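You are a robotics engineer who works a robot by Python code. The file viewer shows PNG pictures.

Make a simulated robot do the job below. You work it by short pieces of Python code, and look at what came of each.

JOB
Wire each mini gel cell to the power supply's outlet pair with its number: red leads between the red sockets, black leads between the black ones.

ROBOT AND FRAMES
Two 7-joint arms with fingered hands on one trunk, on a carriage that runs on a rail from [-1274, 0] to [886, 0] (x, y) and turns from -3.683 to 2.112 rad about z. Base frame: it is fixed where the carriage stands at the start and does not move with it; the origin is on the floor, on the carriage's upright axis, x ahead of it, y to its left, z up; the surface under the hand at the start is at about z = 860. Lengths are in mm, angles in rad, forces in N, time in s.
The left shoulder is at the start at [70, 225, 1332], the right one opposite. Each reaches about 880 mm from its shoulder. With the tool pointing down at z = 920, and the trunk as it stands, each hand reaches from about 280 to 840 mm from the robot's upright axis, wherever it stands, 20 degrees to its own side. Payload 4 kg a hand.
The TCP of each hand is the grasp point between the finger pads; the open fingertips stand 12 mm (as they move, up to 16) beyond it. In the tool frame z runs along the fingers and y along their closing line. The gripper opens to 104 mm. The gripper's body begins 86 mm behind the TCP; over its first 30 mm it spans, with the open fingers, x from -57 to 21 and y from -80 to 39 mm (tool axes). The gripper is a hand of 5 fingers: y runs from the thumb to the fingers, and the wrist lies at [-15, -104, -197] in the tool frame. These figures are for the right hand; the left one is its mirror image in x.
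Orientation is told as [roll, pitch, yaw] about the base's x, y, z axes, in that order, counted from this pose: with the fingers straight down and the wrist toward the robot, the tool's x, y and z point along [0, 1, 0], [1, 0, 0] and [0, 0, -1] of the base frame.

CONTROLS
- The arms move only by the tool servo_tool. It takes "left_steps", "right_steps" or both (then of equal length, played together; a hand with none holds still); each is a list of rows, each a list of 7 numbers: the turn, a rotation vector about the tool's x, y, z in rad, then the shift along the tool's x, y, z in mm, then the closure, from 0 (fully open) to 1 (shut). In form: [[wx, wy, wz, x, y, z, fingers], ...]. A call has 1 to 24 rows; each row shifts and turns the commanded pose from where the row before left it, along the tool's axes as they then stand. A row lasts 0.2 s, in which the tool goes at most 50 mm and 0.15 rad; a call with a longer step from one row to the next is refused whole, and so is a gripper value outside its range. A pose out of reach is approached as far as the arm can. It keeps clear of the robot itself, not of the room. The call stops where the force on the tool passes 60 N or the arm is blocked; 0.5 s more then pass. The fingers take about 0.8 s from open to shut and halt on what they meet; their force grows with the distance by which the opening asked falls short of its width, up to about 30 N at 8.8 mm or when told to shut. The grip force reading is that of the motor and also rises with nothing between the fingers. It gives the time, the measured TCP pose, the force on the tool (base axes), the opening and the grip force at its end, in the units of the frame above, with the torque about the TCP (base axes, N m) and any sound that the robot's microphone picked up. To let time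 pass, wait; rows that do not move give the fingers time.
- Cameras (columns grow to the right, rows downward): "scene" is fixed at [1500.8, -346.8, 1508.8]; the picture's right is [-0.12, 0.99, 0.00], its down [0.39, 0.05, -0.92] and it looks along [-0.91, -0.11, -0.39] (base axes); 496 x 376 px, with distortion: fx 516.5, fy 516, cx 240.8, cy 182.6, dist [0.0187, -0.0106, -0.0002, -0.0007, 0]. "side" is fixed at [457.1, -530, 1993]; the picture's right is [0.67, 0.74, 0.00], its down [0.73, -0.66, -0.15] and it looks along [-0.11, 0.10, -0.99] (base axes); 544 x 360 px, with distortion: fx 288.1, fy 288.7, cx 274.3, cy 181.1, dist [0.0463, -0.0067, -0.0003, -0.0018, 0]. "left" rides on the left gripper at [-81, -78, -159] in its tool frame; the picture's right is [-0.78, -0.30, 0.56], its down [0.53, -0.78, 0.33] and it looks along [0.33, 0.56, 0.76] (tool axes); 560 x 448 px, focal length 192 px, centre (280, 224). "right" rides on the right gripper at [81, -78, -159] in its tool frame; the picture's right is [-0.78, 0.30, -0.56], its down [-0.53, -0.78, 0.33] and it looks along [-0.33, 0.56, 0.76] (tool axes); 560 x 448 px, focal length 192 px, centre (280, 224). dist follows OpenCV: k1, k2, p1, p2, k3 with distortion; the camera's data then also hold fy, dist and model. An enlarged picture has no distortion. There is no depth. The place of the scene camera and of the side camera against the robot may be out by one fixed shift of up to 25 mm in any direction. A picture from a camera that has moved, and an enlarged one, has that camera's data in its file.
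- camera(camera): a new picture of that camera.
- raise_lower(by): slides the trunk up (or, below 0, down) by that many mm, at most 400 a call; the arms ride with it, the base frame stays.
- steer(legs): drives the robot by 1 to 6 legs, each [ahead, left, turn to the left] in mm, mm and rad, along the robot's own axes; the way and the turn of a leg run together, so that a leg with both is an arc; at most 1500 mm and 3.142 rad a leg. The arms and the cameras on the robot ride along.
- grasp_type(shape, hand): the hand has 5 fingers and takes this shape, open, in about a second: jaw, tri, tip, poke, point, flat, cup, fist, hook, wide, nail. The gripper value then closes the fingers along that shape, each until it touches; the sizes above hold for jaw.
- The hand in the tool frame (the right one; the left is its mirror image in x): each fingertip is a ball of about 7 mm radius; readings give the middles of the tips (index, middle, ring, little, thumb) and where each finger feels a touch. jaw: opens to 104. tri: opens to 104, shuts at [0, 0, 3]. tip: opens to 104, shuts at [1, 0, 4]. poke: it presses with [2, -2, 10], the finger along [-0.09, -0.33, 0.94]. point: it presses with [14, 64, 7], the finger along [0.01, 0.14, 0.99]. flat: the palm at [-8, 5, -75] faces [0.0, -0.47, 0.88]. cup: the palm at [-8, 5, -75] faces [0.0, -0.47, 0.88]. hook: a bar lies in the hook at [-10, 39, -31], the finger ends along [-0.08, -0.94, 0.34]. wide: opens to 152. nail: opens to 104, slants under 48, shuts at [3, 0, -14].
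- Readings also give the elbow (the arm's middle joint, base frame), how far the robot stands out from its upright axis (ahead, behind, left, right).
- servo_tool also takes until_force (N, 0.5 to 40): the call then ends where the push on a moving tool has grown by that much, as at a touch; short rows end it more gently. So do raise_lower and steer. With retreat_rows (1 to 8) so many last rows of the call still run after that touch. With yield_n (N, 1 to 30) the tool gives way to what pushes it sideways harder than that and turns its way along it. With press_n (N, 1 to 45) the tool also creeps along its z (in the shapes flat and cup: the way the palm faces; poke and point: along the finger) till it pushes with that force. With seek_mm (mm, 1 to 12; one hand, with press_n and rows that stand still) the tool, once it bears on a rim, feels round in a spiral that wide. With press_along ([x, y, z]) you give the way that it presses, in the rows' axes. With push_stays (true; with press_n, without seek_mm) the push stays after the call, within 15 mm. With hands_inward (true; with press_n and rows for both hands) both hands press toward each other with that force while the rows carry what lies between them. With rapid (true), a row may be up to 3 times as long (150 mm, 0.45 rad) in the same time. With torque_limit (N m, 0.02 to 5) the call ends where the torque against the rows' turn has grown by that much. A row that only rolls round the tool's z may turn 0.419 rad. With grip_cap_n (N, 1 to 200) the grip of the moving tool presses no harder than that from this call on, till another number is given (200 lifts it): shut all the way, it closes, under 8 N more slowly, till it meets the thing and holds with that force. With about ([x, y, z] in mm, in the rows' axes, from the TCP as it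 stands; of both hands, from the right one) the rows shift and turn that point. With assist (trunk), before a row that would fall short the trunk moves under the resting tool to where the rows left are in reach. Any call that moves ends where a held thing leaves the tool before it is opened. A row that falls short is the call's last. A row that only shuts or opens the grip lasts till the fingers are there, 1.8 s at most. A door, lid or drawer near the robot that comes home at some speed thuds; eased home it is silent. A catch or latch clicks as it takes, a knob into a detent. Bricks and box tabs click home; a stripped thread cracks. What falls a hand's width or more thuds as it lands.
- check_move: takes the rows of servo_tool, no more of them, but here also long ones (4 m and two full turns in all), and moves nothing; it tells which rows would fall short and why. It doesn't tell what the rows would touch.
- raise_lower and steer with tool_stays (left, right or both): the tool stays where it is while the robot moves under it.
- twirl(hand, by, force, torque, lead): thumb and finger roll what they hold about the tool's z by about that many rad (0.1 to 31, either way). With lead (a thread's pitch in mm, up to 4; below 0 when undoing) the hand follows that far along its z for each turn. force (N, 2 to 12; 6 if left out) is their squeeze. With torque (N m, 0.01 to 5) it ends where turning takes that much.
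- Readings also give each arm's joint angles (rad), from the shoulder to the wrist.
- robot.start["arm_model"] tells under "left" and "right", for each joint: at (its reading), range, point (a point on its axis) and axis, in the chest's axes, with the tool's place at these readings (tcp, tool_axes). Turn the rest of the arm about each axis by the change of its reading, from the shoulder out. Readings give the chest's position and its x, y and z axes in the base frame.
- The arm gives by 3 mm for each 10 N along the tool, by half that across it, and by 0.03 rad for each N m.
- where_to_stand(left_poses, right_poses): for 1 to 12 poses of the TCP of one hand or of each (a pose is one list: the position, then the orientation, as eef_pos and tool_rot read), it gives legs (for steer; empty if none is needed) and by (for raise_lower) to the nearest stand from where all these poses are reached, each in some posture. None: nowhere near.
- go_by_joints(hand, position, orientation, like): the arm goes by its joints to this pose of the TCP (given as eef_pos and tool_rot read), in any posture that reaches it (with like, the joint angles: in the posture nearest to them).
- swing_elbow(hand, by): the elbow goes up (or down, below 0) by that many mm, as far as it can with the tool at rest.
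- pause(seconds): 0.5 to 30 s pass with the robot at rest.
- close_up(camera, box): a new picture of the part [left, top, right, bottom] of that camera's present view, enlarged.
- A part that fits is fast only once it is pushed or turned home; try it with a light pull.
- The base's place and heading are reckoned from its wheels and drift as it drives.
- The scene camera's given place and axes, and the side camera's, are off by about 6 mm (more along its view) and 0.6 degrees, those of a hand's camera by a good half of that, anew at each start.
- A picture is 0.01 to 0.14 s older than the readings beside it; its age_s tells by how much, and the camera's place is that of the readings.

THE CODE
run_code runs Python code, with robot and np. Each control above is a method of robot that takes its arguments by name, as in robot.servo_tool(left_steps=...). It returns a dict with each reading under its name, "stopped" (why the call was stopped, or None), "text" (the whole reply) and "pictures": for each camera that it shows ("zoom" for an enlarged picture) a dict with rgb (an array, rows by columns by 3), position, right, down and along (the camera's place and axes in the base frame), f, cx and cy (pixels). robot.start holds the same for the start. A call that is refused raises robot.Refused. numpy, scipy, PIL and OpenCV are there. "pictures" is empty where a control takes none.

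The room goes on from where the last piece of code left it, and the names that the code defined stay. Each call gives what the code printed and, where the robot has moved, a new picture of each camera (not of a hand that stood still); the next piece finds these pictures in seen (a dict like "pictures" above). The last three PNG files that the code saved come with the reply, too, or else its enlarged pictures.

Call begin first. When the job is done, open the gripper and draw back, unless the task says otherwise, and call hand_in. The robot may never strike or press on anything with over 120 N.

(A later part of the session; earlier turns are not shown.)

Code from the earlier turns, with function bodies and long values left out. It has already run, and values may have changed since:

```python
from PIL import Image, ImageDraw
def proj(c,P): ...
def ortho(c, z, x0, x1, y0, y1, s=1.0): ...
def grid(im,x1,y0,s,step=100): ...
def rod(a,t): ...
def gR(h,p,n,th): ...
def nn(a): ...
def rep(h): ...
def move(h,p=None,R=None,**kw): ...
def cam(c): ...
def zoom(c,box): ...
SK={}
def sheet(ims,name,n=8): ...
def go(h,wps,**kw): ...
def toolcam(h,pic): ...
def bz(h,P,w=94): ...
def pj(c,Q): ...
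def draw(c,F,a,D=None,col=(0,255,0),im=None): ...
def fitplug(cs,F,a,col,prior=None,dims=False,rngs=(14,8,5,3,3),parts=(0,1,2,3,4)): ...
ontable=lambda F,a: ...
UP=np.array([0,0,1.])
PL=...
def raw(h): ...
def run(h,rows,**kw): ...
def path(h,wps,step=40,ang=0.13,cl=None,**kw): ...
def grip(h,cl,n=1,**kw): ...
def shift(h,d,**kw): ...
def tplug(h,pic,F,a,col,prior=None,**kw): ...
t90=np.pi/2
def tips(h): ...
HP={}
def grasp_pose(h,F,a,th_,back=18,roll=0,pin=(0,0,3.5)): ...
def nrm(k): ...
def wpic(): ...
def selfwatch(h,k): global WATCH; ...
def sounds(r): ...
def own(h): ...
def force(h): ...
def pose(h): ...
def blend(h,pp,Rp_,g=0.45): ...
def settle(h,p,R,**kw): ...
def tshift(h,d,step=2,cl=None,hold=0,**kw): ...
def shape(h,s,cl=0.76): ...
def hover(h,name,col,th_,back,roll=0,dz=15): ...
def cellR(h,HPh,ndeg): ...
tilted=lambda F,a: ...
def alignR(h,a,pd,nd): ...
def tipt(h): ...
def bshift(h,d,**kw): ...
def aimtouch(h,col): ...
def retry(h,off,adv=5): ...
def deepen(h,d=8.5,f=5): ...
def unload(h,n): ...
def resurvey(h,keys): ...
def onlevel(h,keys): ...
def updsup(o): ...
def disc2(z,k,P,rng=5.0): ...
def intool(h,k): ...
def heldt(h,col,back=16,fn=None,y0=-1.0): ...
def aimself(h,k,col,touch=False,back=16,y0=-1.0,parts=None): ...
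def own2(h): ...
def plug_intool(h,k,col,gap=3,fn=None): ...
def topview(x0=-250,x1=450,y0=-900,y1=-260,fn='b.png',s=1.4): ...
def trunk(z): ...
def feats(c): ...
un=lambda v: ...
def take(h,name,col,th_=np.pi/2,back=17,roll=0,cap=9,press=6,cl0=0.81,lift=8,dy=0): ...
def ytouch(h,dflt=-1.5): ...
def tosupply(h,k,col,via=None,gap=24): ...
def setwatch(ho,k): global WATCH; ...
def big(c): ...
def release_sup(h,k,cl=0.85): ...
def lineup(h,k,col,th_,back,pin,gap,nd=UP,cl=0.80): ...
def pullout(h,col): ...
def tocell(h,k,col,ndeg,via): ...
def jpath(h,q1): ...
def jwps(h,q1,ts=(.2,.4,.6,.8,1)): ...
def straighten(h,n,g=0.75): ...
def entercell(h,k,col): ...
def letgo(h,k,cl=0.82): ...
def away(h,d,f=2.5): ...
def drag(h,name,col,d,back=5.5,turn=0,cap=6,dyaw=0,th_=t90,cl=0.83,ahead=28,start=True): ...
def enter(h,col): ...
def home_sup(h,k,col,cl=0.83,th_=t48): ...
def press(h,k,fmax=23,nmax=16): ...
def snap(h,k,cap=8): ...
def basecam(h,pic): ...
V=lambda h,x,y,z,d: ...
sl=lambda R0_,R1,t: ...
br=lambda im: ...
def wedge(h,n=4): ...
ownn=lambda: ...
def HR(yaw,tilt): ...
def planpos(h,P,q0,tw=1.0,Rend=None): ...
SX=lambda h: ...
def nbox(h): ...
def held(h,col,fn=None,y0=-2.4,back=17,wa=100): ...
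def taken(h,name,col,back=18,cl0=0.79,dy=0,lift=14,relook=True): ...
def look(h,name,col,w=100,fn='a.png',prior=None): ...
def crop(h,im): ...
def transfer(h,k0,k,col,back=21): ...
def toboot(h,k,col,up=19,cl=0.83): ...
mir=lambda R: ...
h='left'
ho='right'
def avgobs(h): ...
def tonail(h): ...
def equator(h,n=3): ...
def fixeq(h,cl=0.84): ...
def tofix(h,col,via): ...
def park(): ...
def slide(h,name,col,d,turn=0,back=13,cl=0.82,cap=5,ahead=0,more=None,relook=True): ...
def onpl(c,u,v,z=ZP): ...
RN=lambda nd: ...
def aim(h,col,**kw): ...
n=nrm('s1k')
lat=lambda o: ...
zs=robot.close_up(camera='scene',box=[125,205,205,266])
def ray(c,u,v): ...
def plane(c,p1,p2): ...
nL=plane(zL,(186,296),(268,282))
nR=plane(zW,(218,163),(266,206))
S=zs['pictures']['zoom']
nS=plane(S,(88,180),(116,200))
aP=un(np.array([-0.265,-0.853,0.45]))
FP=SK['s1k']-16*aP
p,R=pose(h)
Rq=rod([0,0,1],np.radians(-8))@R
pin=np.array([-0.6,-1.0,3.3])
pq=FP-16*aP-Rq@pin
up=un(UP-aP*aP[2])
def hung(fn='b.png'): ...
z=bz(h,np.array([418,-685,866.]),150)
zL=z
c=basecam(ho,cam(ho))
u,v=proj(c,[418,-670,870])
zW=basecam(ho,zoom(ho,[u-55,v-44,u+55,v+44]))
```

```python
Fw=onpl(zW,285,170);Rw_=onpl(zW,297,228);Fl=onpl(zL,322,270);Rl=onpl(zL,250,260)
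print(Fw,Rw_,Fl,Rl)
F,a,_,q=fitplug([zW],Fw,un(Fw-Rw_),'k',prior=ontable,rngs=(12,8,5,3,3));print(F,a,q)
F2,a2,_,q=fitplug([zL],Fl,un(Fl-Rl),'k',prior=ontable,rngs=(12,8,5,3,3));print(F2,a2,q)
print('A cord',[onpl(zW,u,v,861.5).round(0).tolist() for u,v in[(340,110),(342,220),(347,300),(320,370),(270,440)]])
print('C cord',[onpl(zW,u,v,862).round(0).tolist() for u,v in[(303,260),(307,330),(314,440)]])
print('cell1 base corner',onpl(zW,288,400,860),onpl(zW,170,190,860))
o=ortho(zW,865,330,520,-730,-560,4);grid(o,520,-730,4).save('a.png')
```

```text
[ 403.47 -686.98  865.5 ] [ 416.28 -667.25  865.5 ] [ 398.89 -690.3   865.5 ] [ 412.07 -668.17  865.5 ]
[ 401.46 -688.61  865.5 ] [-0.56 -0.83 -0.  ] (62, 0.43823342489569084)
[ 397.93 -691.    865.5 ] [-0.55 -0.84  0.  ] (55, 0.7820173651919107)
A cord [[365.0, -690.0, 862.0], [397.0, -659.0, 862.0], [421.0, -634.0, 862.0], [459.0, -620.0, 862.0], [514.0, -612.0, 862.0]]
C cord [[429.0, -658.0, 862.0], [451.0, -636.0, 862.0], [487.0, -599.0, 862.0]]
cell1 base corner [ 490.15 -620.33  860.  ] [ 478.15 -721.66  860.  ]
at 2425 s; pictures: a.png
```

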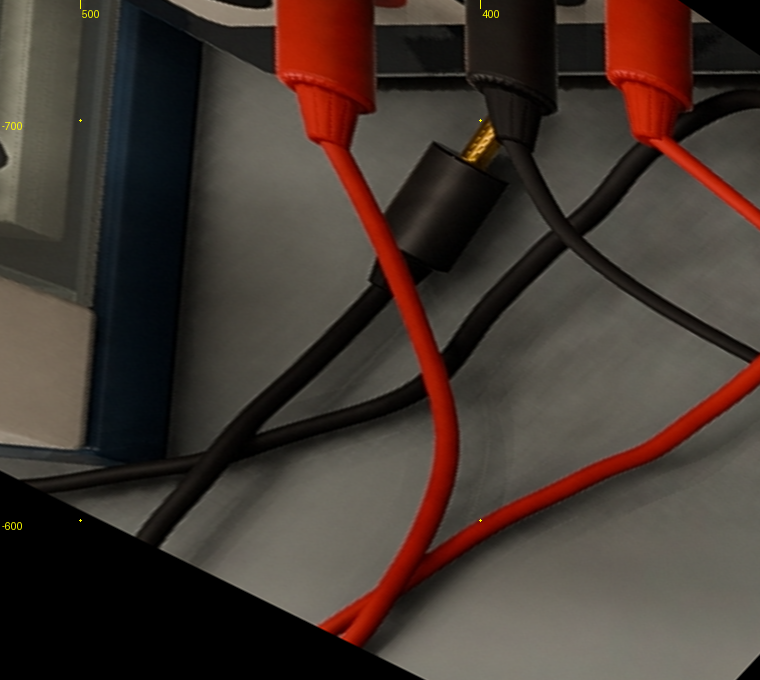

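```python
a2[2]=0;PL['C2']=(F2,un(a2));aC=un(a2);t65=np.radians(65)
Rg=gR(h,nn(251),UP,t65);pinv=np.array([-0.5,-0.7,3.5])
pg=F2-20*aC-Rg@pinv;print(pg)
go(h,[(pg-aC*26+[0,0,55],Rg)],step=8,ang=0.06,cl=0.83)
settle(h,pg-aC*24+[0,0,16],Rg,step=3,until_force=2.5);rep(h);tips(h)
look(h,'C2','k',fn='a.png');
c=basecam(ho,cam(ho));u,v=proj(c,[418,-660,880]);Image.fromarray(zoom(ho,[u-55,v-44,u+55,v+44])['rgb']).save('b.png')
```

```text
[ 410.22 -672.7   868.46]
left pos [422.2, -652.5, 883.4] rot [-0.433, 0.005, -0.333] F [-0.2, 0.4, -0.6] w 18.4 gf 0.0 q [-0.31  0.51  0.21  1.61 -0.21 -1.23  2.11] stop None
  tips [0.0, 15.3, 4.9] [8.9, -3.5, -46.6] [0.3, -15.8, 3.2] touch None
C2 [ 398.22 -689.43  865.49] [-55.36 -83.28   0.14] (46, 1.2508237906408541)
Traceback (most recent call last):
  File "code273", line 6, in <module>
    look(h,'C2','k',fn='a.png');
    ~~~~^^^^^^^^^^^^^^^^^^^^^^^
  File "code175", line 7, in look
    if q[0]<45 or q[1]>(1.1 if col=='k' else 0.8): Image.fromarray(im).save('bad.png');raise RuntimeError('poor fit')
                                                                                       ^^^^^^^^^^^^^^^^^^^^^^^^^^^^^^
RuntimeError: poor fit
at 2430 s; pictures: scene, left, side, a.png, bad.png
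```

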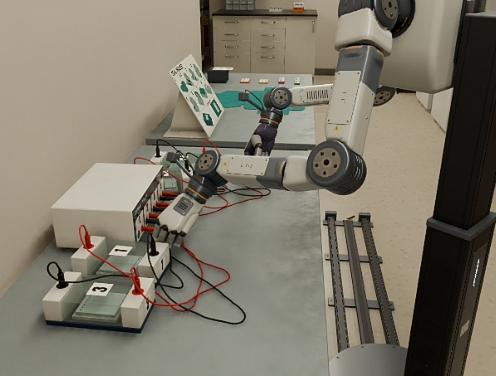

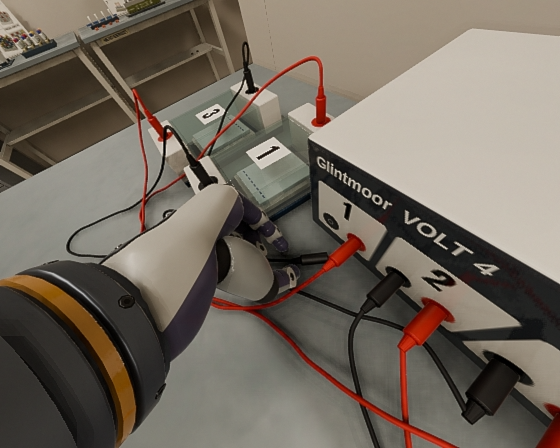

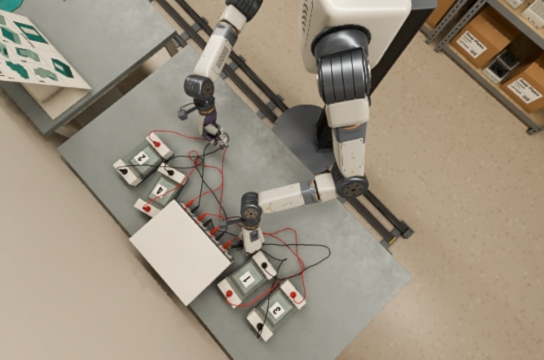

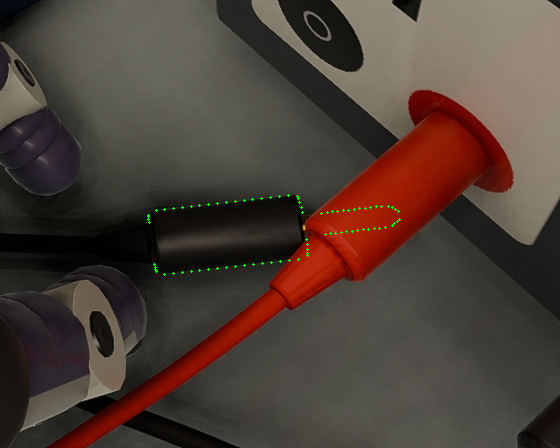

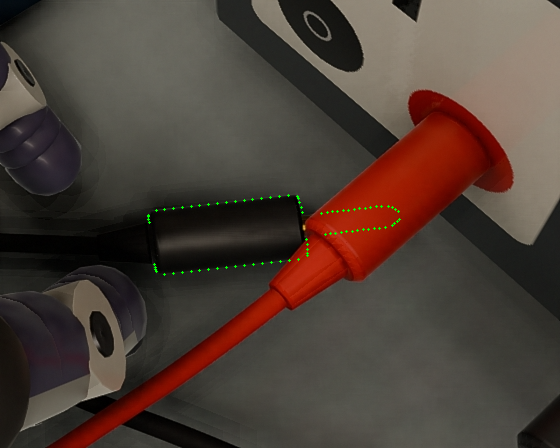

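```python
F2=np.array([398.1,-689.9,865.5]);PL['C2']=(F2,aC);pg=F2-19*aC-Rg@pinv
settle(h,pg-aC*14+[0,0,7],Rg,step=2,until_force=2.5);r=move(h,pg+[0,0,5],Rg,step=2,until_force=2.5);rep(h);tips(h);ims=[own(h)]
r=move(h,pg+[0,0,-3],Rg,step=1.2,until_force=2.5);rep(h);tips(h);ims.append(own(h))
sheet(ims,'a.png',2)
c=basecam(ho,cam(ho));u,v=proj(c,[418,-660,880]);Image.fromarray(zoom(ho,[u-55,v-44,u+55,v+44])['rgb']).save('b.png')
```

```text
left pos [410.4, -672.4, 873.4] rot [-0.436, -0.001, -0.331] F [0.2, 0.5, -0.4] w 18.7 gf 0.1 q [-0.22  0.5   0.18  1.51 -0.23 -1.21  2.11] stop None
  tips [0.0, 15.3, 4.9] [8.9, -3.5, -46.6] [0.2, -18.1, 2.9] touch None
STOPPED stopped in row 4 (left hand): the force on the tool changed by as much as was asked; the commanded pose now lies on the row's line, as far along as the tool got
left pos [410.6, -672.0, 873.0] rot [-0.436, -0.001, -0.331] F [-0.5, 0.6, 0.6] w 16.7 gf 0.0 q [-0.22  0.5   0.18  1.51 -0.23 -1.21  2.11] stop stopped in row 4 (left hand): the force on the tool changed by as much as was asked; the commanded pose now lies on the row's line, as far along as the tool got
  tips [0.0, 15.3, 4.9] [8.9, -3.5, -46.6] [-0.2, -16.6, 3.5] touch [None, None, None, None, [4.8, -19.0, 12.1]]
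at 2435 s; pictures: scene, left, side, a.png, b.png
```

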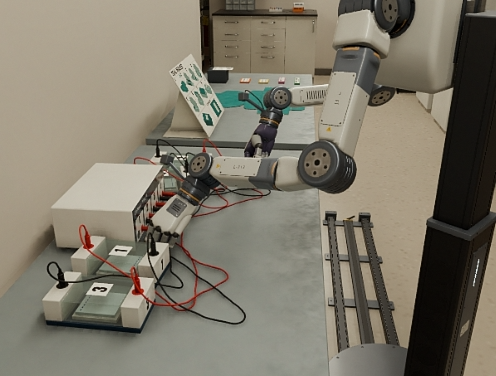

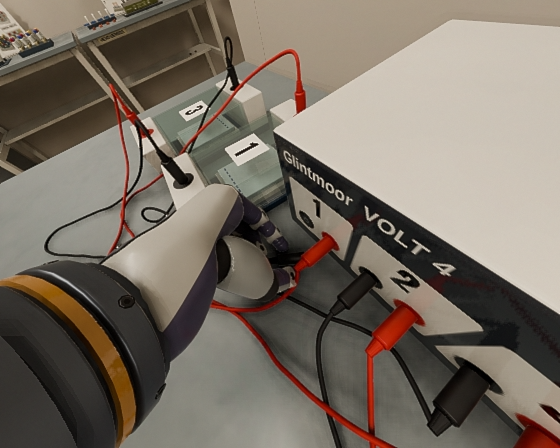

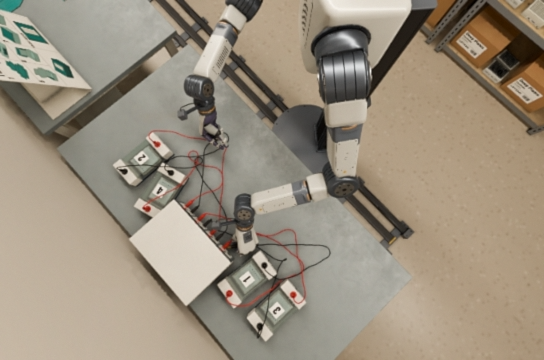

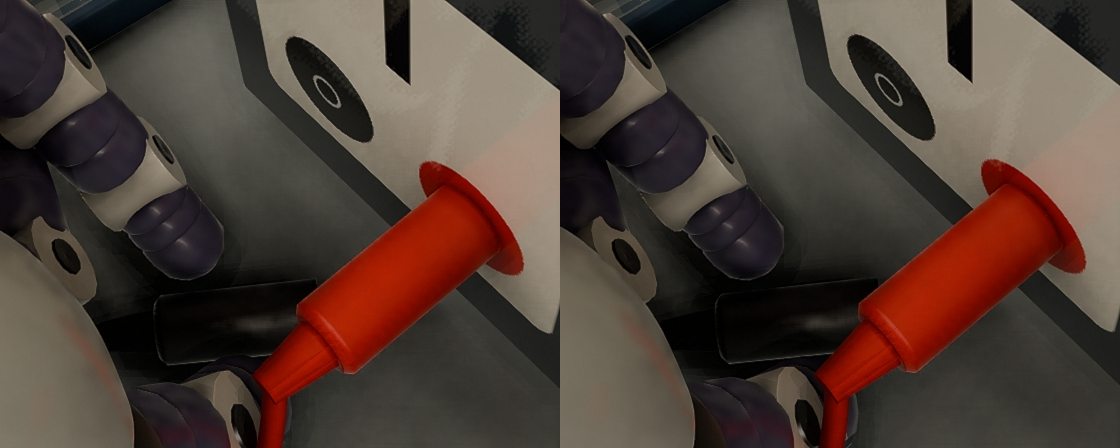

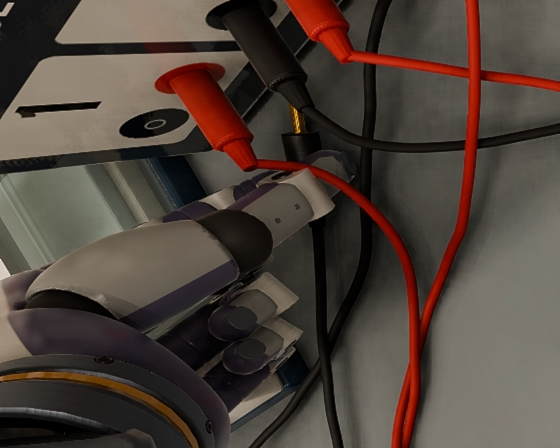

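```python
dn=(pose(h)[1].T@-UP).tolist()
r=run(h,[[0,0,0,0,0,0,0.83]]*4,press_n=7,press_along=dn);rep(h);tips(h)
r=run(h,[[0,0,0,0,0,0,1.0]]*3,press_n=7,press_along=dn,grip_cap_n=7);rep(h);tips(h);ims=[own(h)]
r=shift(h,[0,0,7],step=2.5);rep(h);tips(h);ims.append(own(h));sheet(ims,'a.png',2)
c=basecam(ho,cam(ho));u,v=proj(c,[418,-660,880]);Image.fromarray(zoom(ho,[u-55,v-44,u+55,v+44])['rgb']).save('b.png')
```

```text
left pos [411.2, -671.4, 871.9] rot [-0.44, 0.001, -0.332] F [-0.11, 1.16, 5.21] w 16.6 gf 0.1 q [-0.21  0.5   0.18  1.5  -0.24 -1.2   2.11] stop None
  tips [0.0, 15.3, 4.9] [8.9, -3.5, -46.6] [-1.3, -14.6, 2.7] touch [[5.3, 15.1, 11.3], None, None, None, [5.3, -17.1, 11.2]]
left pos [409.4, -671.8, 872.8] rot [-0.44, 0.003, -0.332] F [-0.95, 1.8, 7.65] w 3.4 gf 7.0 q [-0.22  0.5   0.18  1.51 -0.24 -1.2   2.11] stop None
  tips [-0.9, 7.8, 3.4] [9.0, -2.6, -50.3] [-0.5, -12.3, 3.5] touch [[-0.2, 3.3, 4.7], None, None, None, [1.6, -8.5, 8.9]]
left pos [409.9, -671.7, 876.4] rot [-0.436, -0.002, -0.331] F [-1.3, -0.5, 3.1] w 3.3 gf 6.0 q [-0.22  0.5   0.18  1.52 -0.23 -1.22  2.1 ] stop None
  tips [-1.9, 5.9, 3.4] [9.0, -3.0, -56.3] [-1.3, -7.8, 1.7] touch [[0.4, 2.3, 5.9], None, None, None, [-0.2, -2.4, 6.1]]
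at 2439 s; pictures: scene, left, side, a.png, b.png
```

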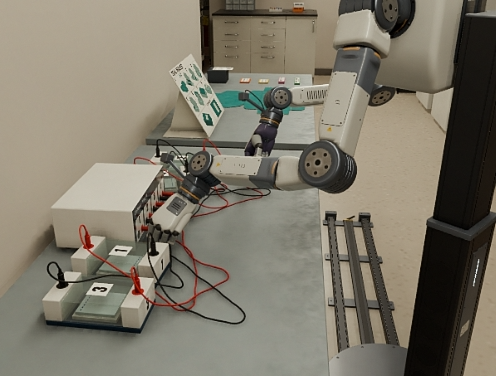

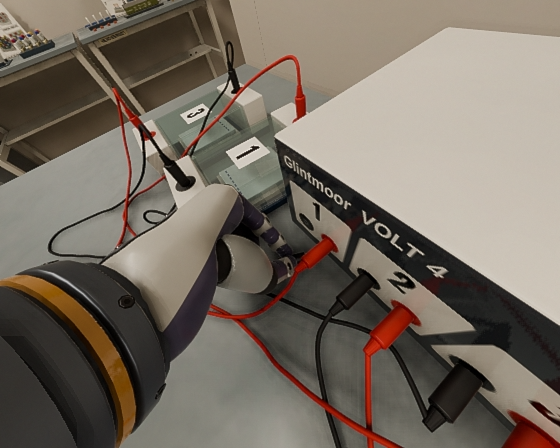

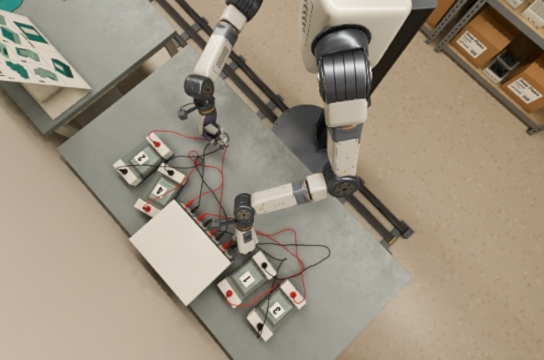

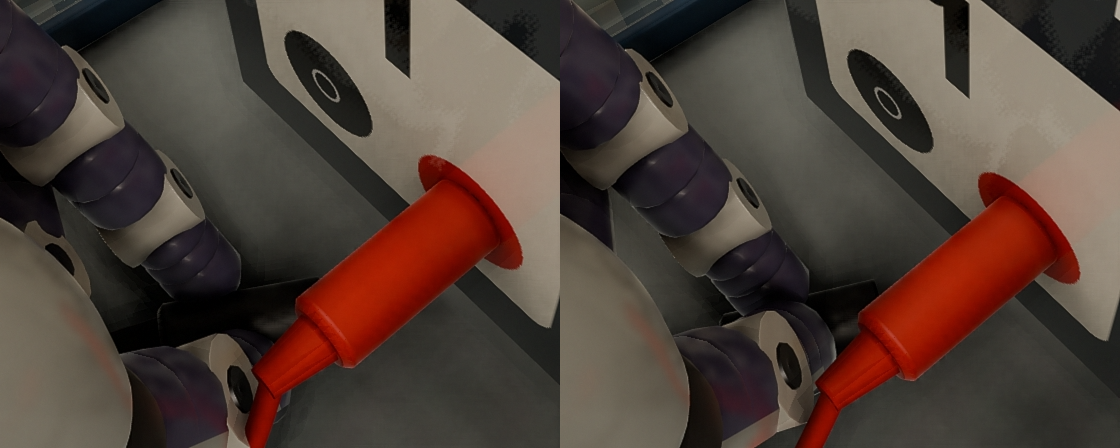

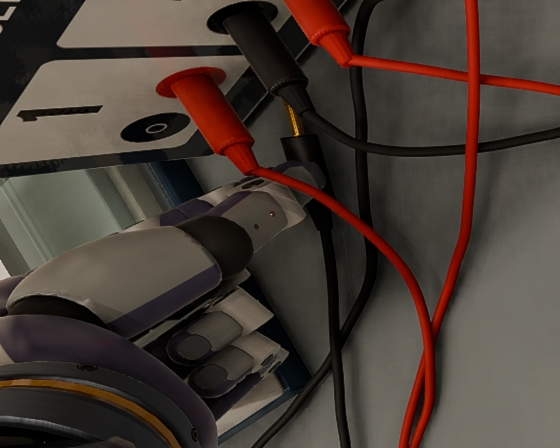

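```python
shift(h,[0,0,2.5],step=1.5);grip(h,0.83,3);rep(h);tips(h)
c=basecam(ho,cam(ho));u,v=proj(c,[418,-670,870]);zW=basecam(ho,zoom(ho,[u-55,v-44,u+55,v+44]))
F,a,_,q=fitplug([zW],np.array([401.5,-688.6,865.5]),aC,'k',prior=ontable,rngs=(12,8,5,3,3));print(F,a,q)
zL=bz(h,np.array([405,-682,866.]),100)
F2,a2,_,q=fitplug([zL],F+[-3.3,-1.3,0],a,'k',prior=ontable,rngs=(12,8,5,3,3),parts=(0,3));print(F2,a2,q)
sheet([draw(zW,F,a),draw(zL,F2,a2)],'a.png',2)
```

```text
left pos [410.3, -672.8, 877.4] rot [-0.435, -0.002, -0.332] F [0.31, 0.02, 0.76] w 18.5 gf 0.0 q [-0.22  0.5   0.18  1.53 -0.23 -1.22  2.1 ] stop None
  tips [-0.7, 14.3, 4.2] [8.5, -2.9, -46.7] [-0.1, -16.7, 3.3] touch None
[ 401.08 -689.01  865.5 ] [-0.45 -0.89 -0.  ] (46, 0.46147801694426804)
[ 399.59 -690.17  865.5 ] [-0.44 -0.9  -0.  ] (32, 0.6128303309567629)
at 2442 s; pictures: scene, left, side, a.png
```

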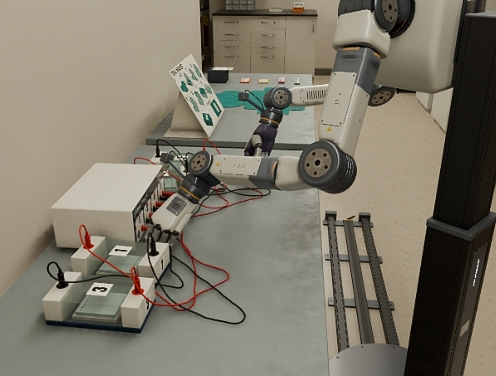

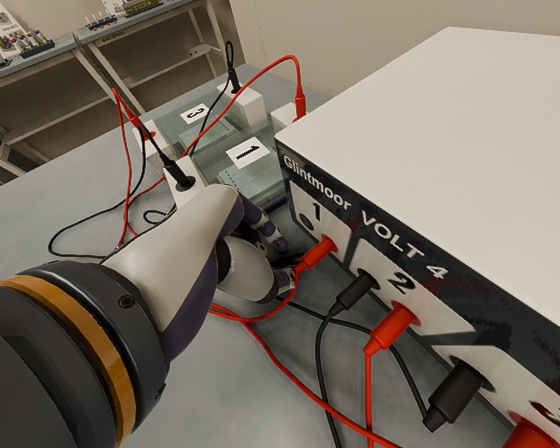

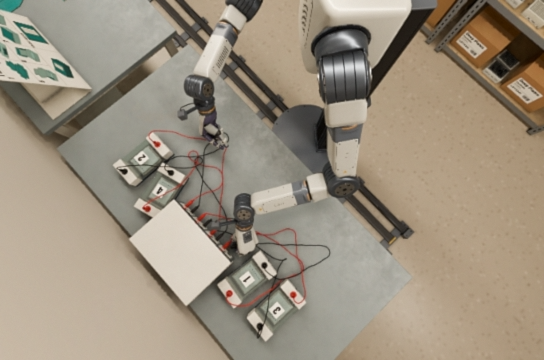

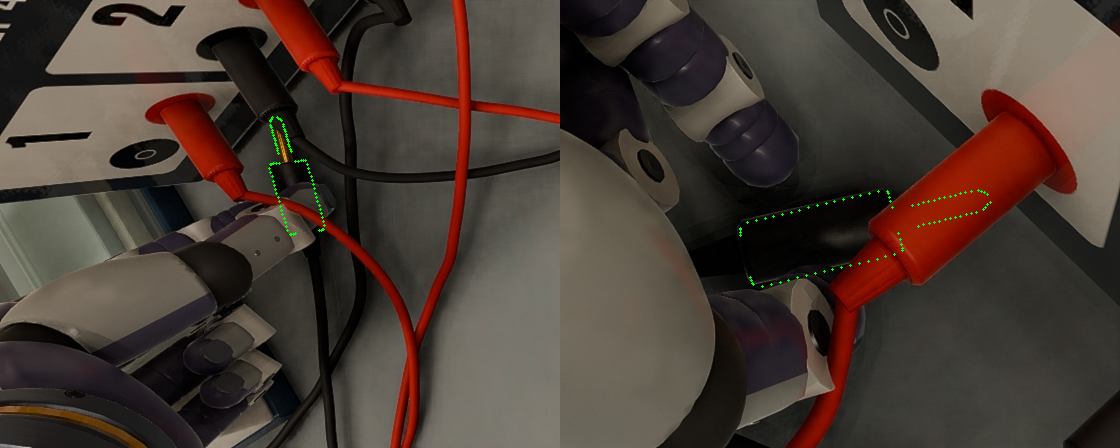

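```python
aC=un(np.array([-0.44,-0.9,0]));F2=np.array([399.0,-690.0,865.5]);pg=F2-17*aC-Rg@pinv;print(pg)
settle(h,pg+[0,0,8],Rg,step=2);r=move(h,pg+[0,0,-3],Rg,step=1.2,until_force=2.5);rep(h)
grip(h,1.0,5,grip_cap_n=4.5);rep(h);tips(h);ims=[own(h)]
p,R=pose(h);tgt=np.array([425.,-659.,p[2]+0.5])
wps=[(p+(tgt-p)*0.4,rod([0,0,1],np.radians(6))@R),(tgt,rod([0,0,1],np.radians(24))@R)]
r=path(h,wps,step=3,ang=0.05,until_force=5);rep(h);tips(h);ims.append(own(h))
grip(h,0.83,3);bshift(h,[0,0,14],step=4,until_force=3)
c=basecam(ho,cam(ho));u,v=proj(c,[418,-665,870]);zW=basecam(ho,zoom(ho,[u-55,v-44,u+55,v+44]));ims+=[own(h),zW['rgb']]
sheet(ims,'a.png',2)
```

```text
[ 407.76 -673.13  868.46]
STOPPED stopped in row 6 (left hand): the force on the tool changed by as much as was asked; the commanded pose now lies on the row's line, as far along as the tool got
left pos [407.7, -672.4, 872.7] rot [-0.435, -0.002, -0.332] F [-0.4, -0.1, 0.5] w 19.3 gf 0.0 q [-0.21  0.49  0.18  1.51 -0.24 -1.21  2.1 ] stop stopped in row 6 (left hand): the force on the tool changed by as much as was asked; the commanded pose now lies on the row's line, as far along as the tool got
left pos [407.4, -672.5, 873.7] rot [-0.435, -0.002, -0.332] F [0.22, 0.03, 0.93] w 5.7 gf 4.3 q [-0.21  0.49  0.18  1.51 -0.24 -1.21  2.1 ] stop None
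  tips [-1.1, 7.8, 4.0] [7.9, -3.3, -54.9] [-0.4, -10.7, 2.7] touch [[-0.3, 4.2, 5.8], None, None, None, [0.2, -6.5, 5.7]]
left pos [426.3, -659.3, 875.3] rot [-0.434, -0.003, 0.086] F [-0.7, -0.3, 0.2] w 5.5 gf 4.8 q [-0.07  0.38  0.25  1.44 -0.38 -1.49  2.29] stop None
  tips [-1.2, 6.6, 4.6] [7.9, -3.3, -54.9] [-1.0, -11.8, 2.4] touch [[0.1, 3.4, 6.4], None, None, None, [-0.1, -5.9, 6.2]]
at 2451 s; pictures: scene, left, side, a.png
```

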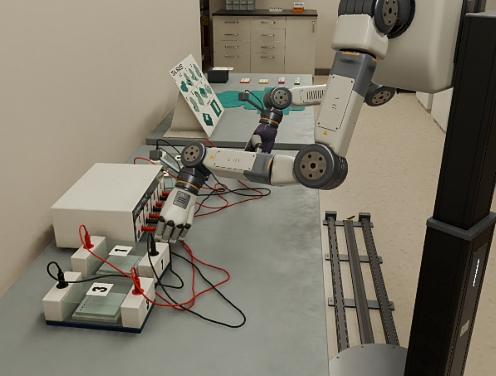

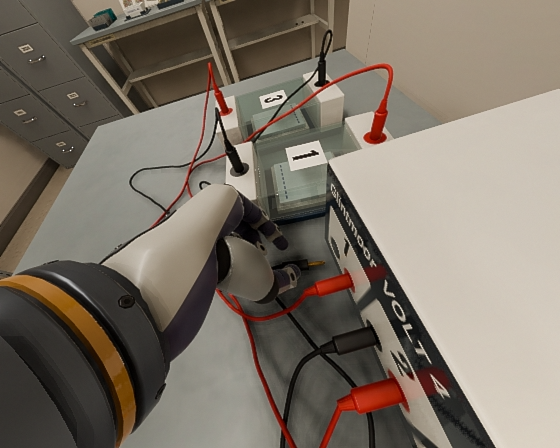

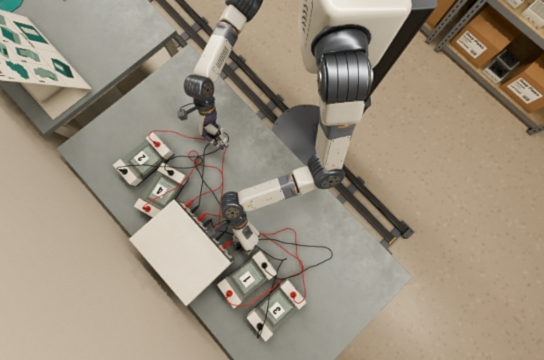

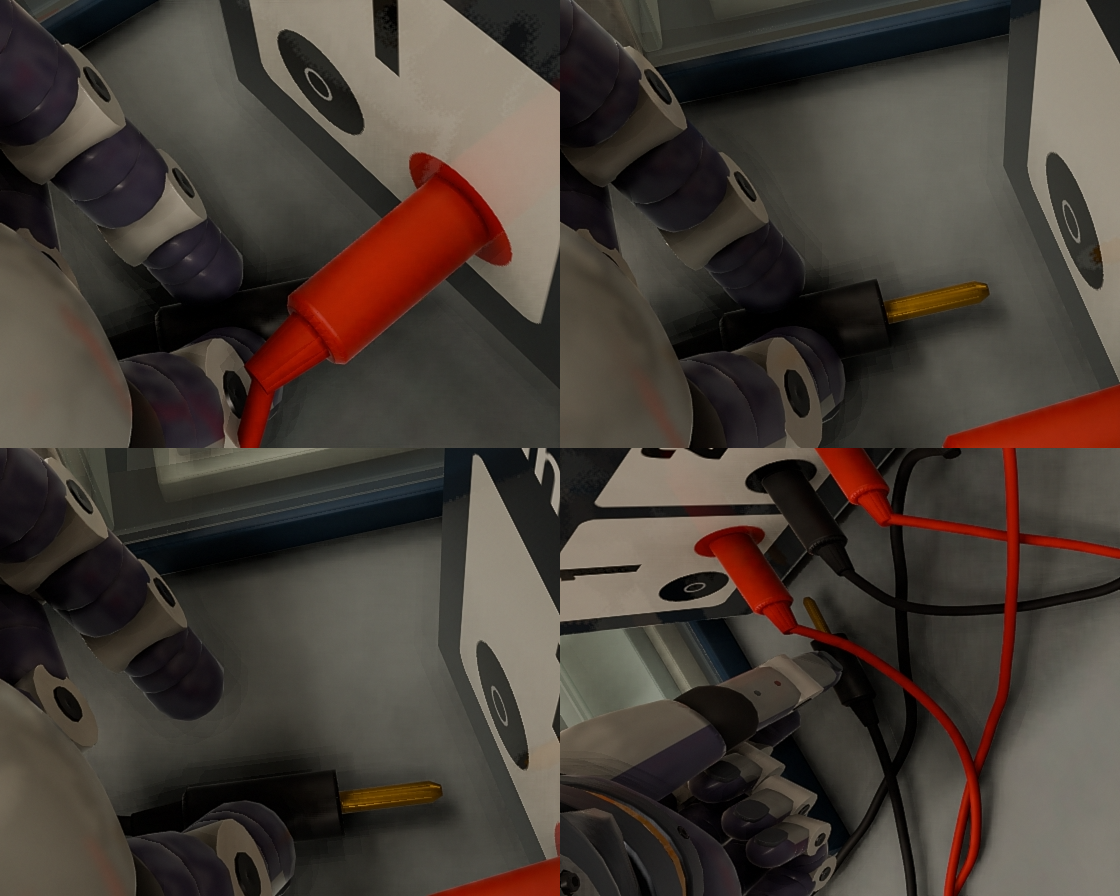

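```python
PL['C2']=(np.array([422.,-677,865.5]),nn(262));PL['C2']=(PL['C2'][0],np.array(PL['C2'][1],float))
look(h,'C2','k',fn='c.png')
away(h,[0,8,35]);F,a=PL['C2']
pg,Rg=grasp_pose(h,F,a,t90,back=17.5,roll=0.7,pin=(0,-0.7,3.5));print(pg)
go(h,[(np.array([415,-600,975.]),Rg)],step=12,ang=0.08);shape(h,'tri',0.82)
go(h,[(pg+[0,12,60],Rg)],step=10);settle(h,pg+[0,0,16],Rg,step=3,until_force=2.5);rep(h);tips(h)
im=own(h);Image.fromarray(im).save('a.png')
c=basecam(ho,cam(ho));u,v=proj(c,[418,-665,890]);zW=basecam(ho,zoom(ho,[u-70,v-56,u+70,v+56]));Image.fromarray(zW['rgb']).save('b.png')
```

```text
C2 [ 418.78 -678.44  865.5 ] [-14.25 -98.98   0.  ] (54, 0.4035131004279513)
[ 422.01 -661.23  868.99]
left pos [423.1, -660.4, 884.9] rot [-0.003, 0.013, -0.142] F [-0.4, -0.3, -0.2] w 16.7 gf 0.1 q [ 0.06  0.52  0.2   1.32 -0.12 -1.66  1.81] stop None
  tips [-8.5, 16.5, 3.3] [9.3, 16.1, 4.0] [-0.4, -18.6, 3.4] touch None
at 2463 s; pictures: scene, left, side, c.png, a.png, b.png
```

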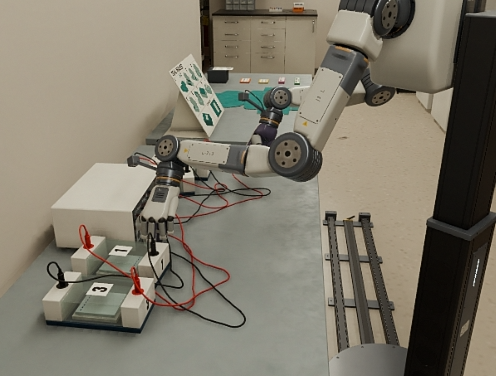

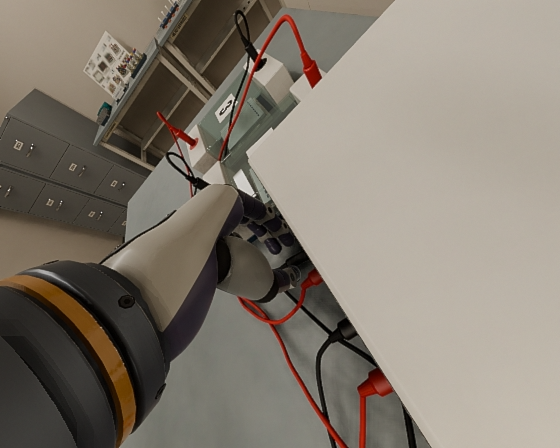

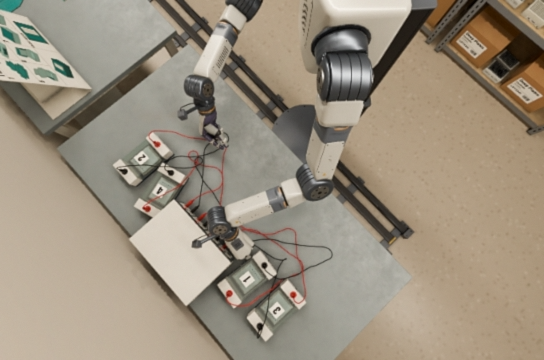

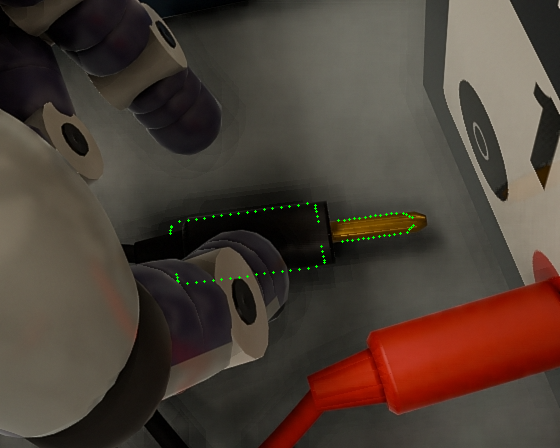

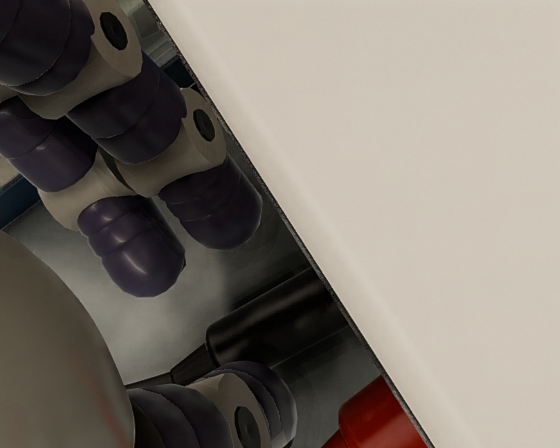

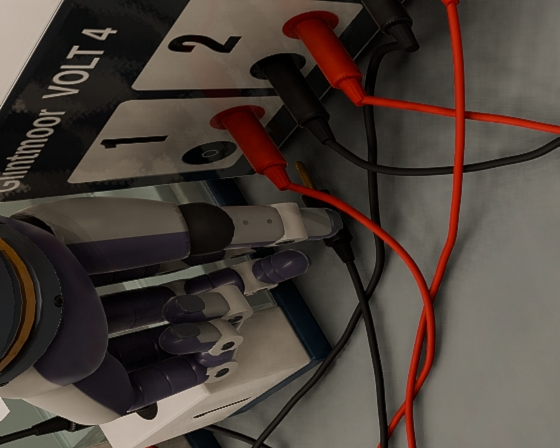

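```python
F,a=PL['C2'];PL['C2']=(F+2.4*a,a)
pg,Rg=grasp_pose(h,*PL['C2'],t90,back=17.5,roll=0.7,pin=(0,-0.7,3.5))
settle(h,pg+[0,0,12],Rg,step=2,until_force=2.5)
r=move(h,pg+[0,0,-5],Rg,step=1.4,until_force=3);rep(h);tips(h)
im=own(h);Image.fromarray(im).save('a.png')
c=basecam(ho,cam(ho));u,v=proj(c,[418,-665,890]);zW=basecam(ho,zoom(ho,[u-70,v-56,u+70,v+56]));Image.fromarray(zW['rgb']).save('b.png')
```

```text
STOPPED stopped in row 9 (left hand): the force on the tool changed by as much as was asked; the commanded pose now lies on the row's line, as far along as the tool got
left pos [420.9, -662.9, 872.6] rot [0.007, 0.012, -0.142] F [-0.3, 0.2, 0.5] w 17.2 gf 0.0 q [ 0.08  0.51  0.19  1.26 -0.13 -1.63  1.82] stop stopped in row 9 (left hand): the force on the tool changed by as much as was asked; the commanded pose now lies on the row's line, as far along as the tool got
  tips [-8.0, 15.9, 3.9] [9.3, 16.1, 4.0] [-0.4, -18.6, 3.4] touch None
at 2468 s; pictures: scene, left, side, a.png, b.png
```

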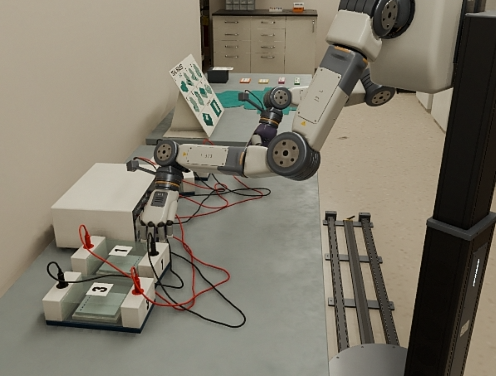

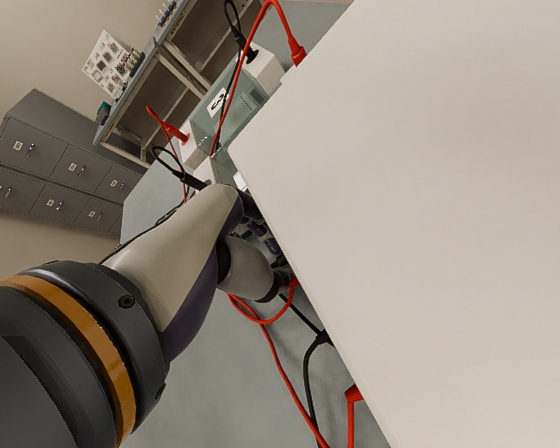

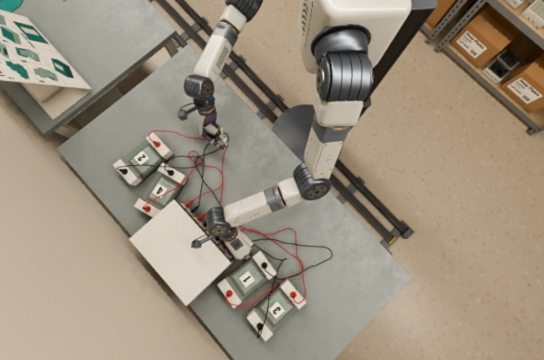

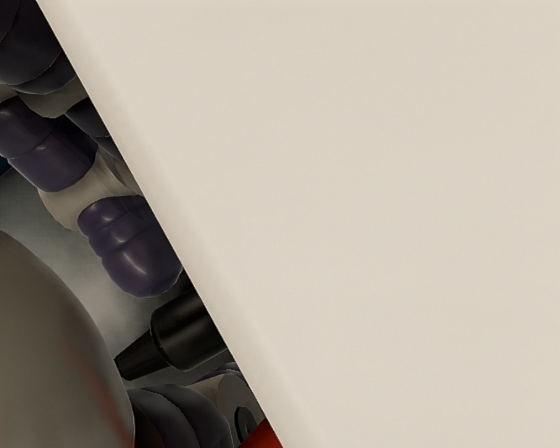

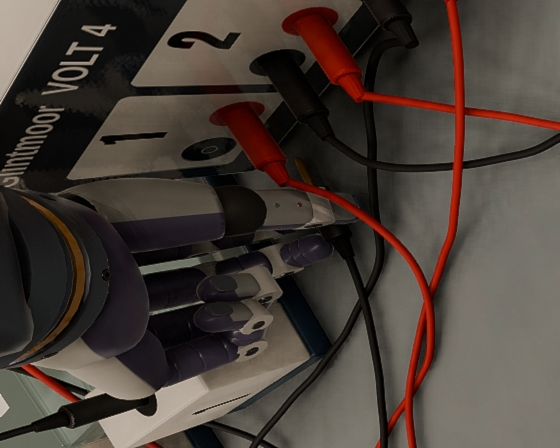

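```python
bshift(h,[0,0,2],step=1);tshift(h,np.array([-0.7,1.8,0]),step=1,hold=1)
p,R=pose(h);r=move(h,p+[0,0,-7],R,step=1.2,until_force=3);rep(h);ims=[own(h)]
dn=(pose(h)[1].T@-UP).tolist()
r=run(h,[[0,0,0,0,0,0,0.82]]*4,press_n=7,press_along=dn);rep(h);tips(h)
assert raw(h)[0][2]<875
r=run(h,[[0,0,0,0,0,0,1.0]]*3,press_n=7,press_along=dn,grip_cap_n=10);rep(h);tips(h);ims.append(own(h))
r=shift(h,[0,0,8],step=3);rep(h);tips(h);ims.append(own(h));sheet(ims,'a.png',3)
c=basecam(ho,cam(ho));u,v=proj(c,[418,-665,890]);zW=basecam(ho,zoom(ho,[u-50,v-40,u+50,v+40]));Image.fromarray(zW['rgb']).save('b.png')
```

```text
STOPPED stopped in row 5 (left hand): the force on the tool changed by as much as was asked; the commanded pose now lies on the row's line, as far along as the tool got
left pos [422.3, -664.4, 871.6] rot [0.007, 0.012, -0.142] F [-0.6, 0.2, 0.6] w 17.3 gf 0.0 q [ 0.08  0.51  0.19  1.26 -0.13 -1.63  1.81] stop stopped in row 5 (left hand): the force on the tool changed by as much as was asked; the commanded pose now lies on the row's line, as far along as the tool got
left pos [423.5, -664.8, 871.1] rot [0.002, 0.01, -0.143] F [0.2, 0.44, 5.57] w 20.8 gf 2.4 q [ 0.09  0.51  0.19  1.25 -0.13 -1.62  1.82] stop None
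  tips [-9.2, 14.9, 3.1] [9.3, 16.1, 4.0] [0.0, -17.0, 2.2] touch [[-8.5, 15.5, 11.0], [13.5, 14.1, 11.4], None, None, [-3.5, -19.7, 12.0]]
left pos [424.1, -664.1, 872.6] rot [0.001, 0.01, -0.143] F [1.39, -0.55, 6.05] w 15.0 gf 10.0 q [ 0.08  0.51  0.19  1.25 -0.13 -1.62  1.82] stop None
  tips [-8.0, 12.3, 3.4] [8.9, 10.8, 3.0] [-1.5, -9.8, 1.4] touch [[-7.5, 10.9, 9.0], [9.1, 5.4, 3.6], None, None, [-0.3, -4.2, 2.0]]
left pos [424.0, -666.5, 876.1] rot [0.001, 0.01, -0.143] F [0.0, -1.0, 0.3] w 12.7 gf 9.7 q [ 0.08  0.51  0.2   1.27 -0.13 -1.63  1.81] stop None
  tips [-8.0, 10.6, 2.7] [9.7, 10.0, 3.1] [-1.5, -9.8, 1.4] touch [[-8.9, 5.8, 5.0], [9.0, 4.7, 5.4], None, None, [-0.5, -5.1, 3.5]]
at 2474 s; pictures: scene, left, side, a.png, b.png
```

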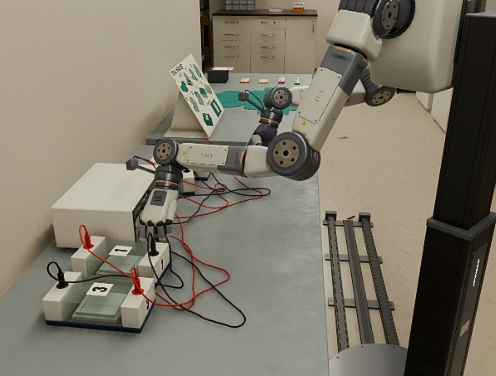

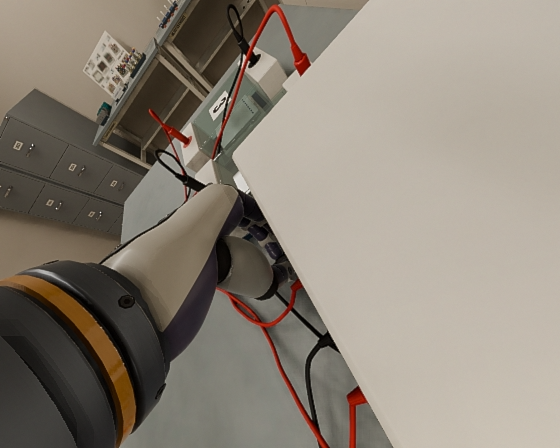

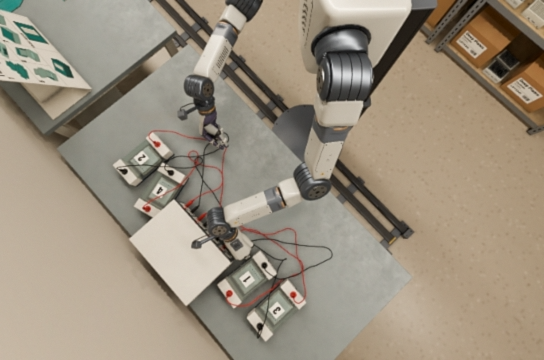

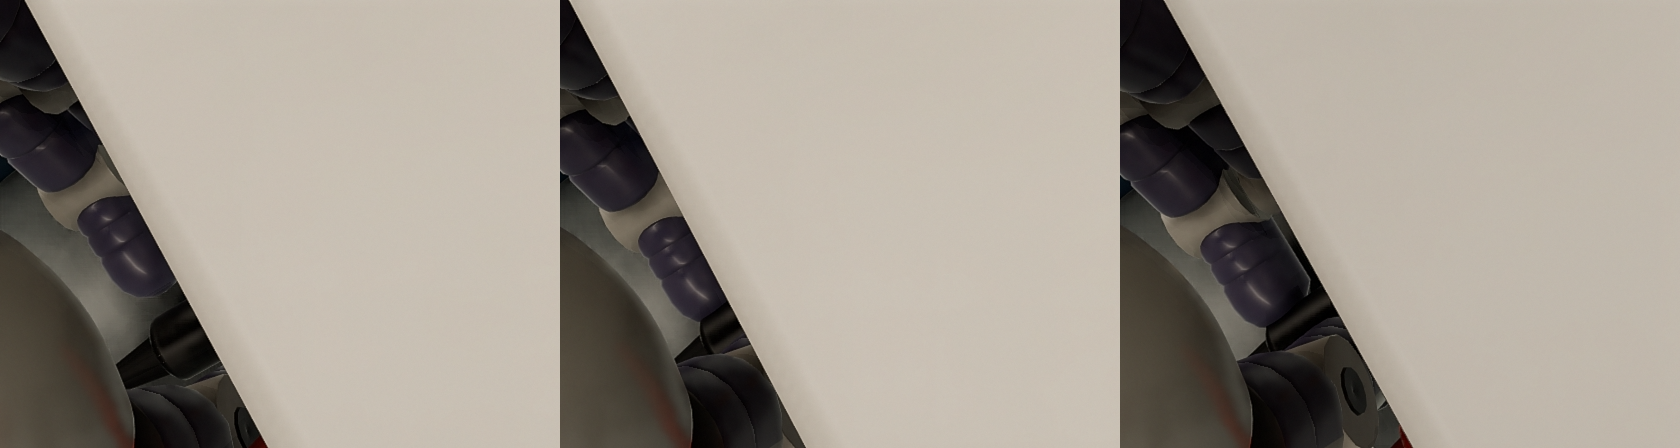

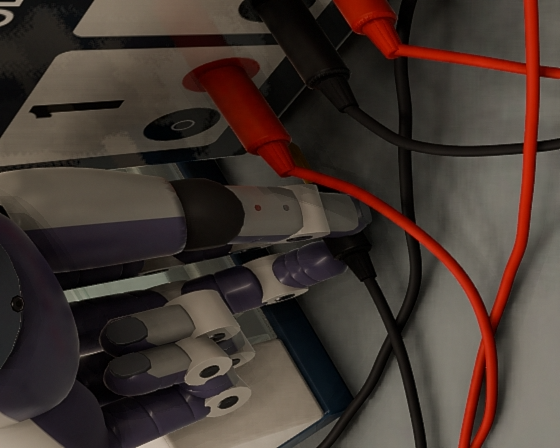

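```python
p,R=pose(h);r=path(h,[(p+[-2,8,14],R),V(h,418,-645,906,268)],step=3,ang=0.03,until_force=4);rep(h);tips(h)
HP[h]=(np.array([-17.,0.3,6.3]),np.array([-1.,0,0]))
im=held(h,'k',y0=ytouch(h),back=17);Image.fromarray(im).save('b.png')
```

```text
left pos [415.9, -643.2, 905.0] rot [0.006, -0.003, -0.039] F [0.2, -0.5, 0.6] w 10.7 gf 10.2 q [ 0.05  0.49  0.23  1.4  -0.15 -1.8   1.86] stop None
  tips [-7.9, 10.7, 3.3] [9.7, 10.0, 3.1] [-0.1, -9.7, 1.6] touch [[-7.8, 6.1, 5.0], [9.1, 5.3, 5.5], None, None, [0.4, -4.6, 4.2]]
held F [-15.26   1.78   9.37] a [-99.52   7.69   5.99] tip [-33.18   3.17  10.45] (60, 0.2129457664335203)
at 2477 s; pictures: scene, left, side, b.png
```

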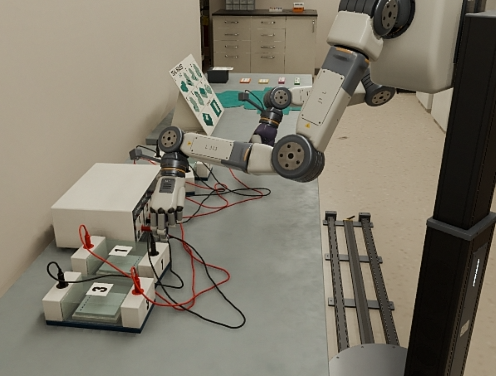

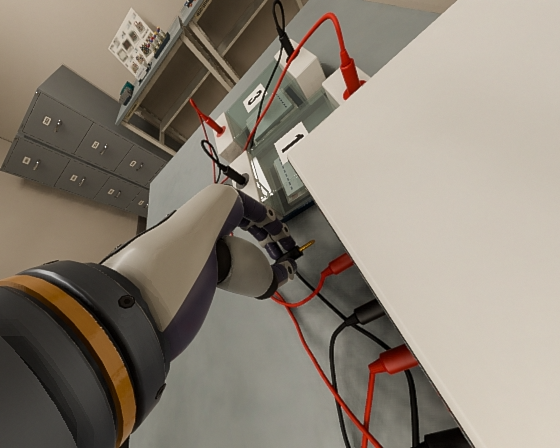

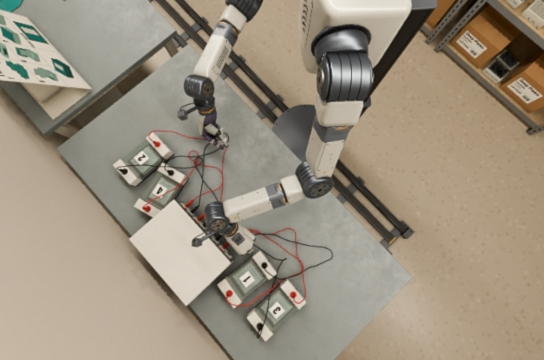

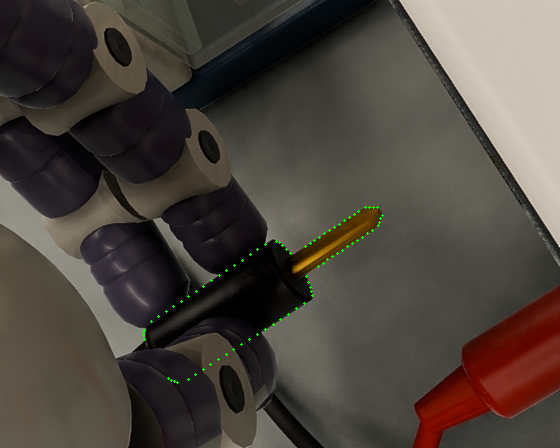

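```python
HP[h]=(np.array([-16.0,0.95,7.6]),un(np.array([-0.998,0.045,0.035])))
Rk=alignR(h,un(np.array([-1,0.04,0.06])),[0,-1,0],UP);pk=SK['s1k']+[0,22,0]-Rk@tipt(h)
go(h,[(pk,Rk)],step=3,ang=0.03);rep(h);tips(h)
setwatch(ho,'s1k');off,im=aim(h,'k');ims=[im]
r=bshift(h,-lat(off)*.7+n*(6-off@n),step=2,hold=1,until_force=2.5);rep(h)
off,im=aim(h,'k');ims.append(im);sheet(ims,'a.png',2)
```

```text
left pos [415.2, -649.6, 906.5] rot [-0.057, 0.006, -0.039] F [0.2, 0.0, -0.3] w 10.7 gf 10.0 q [ 0.04  0.48  0.24  1.43 -0.17 -1.76  1.9 ] stop None
  tips [-7.9, 10.7, 3.3] [9.7, 10.0, 3.1] [-0.1, -9.7, 1.6] touch [[-7.9, 5.9, 5.0], [8.7, 5.6, 4.9], None, None, [-0.2, -4.6, 3.7]]
disc off [1.02 0.   0.64] 10.22 90
tip-socket [-1.93 24.3   1.43] kin [ 0.38 22.25  0.33] a [ -4.68 -99.73   5.61] (37, 0.2284540656485391)
  depth-fixed [ 0.54 23.1  -0.09]
left pos [414.3, -666.2, 904.9] rot [-0.056, 0.006, -0.039] F [0.4, 0.0, -0.3] w 10.8 gf 9.6 q [ 0.09  0.49  0.23  1.36 -0.17 -1.74  1.89] stop None
tip-socket [-1.21  7.88 -0.91] kin [-0.02  5.51 -0.19] a [ -0.59 -99.94   3.34] (37, 0.1932437950933667)
  depth-fixed [-0.01  7.25 -1.65]
at 2480 s; pictures: scene, left, side, w.png, a.png
```

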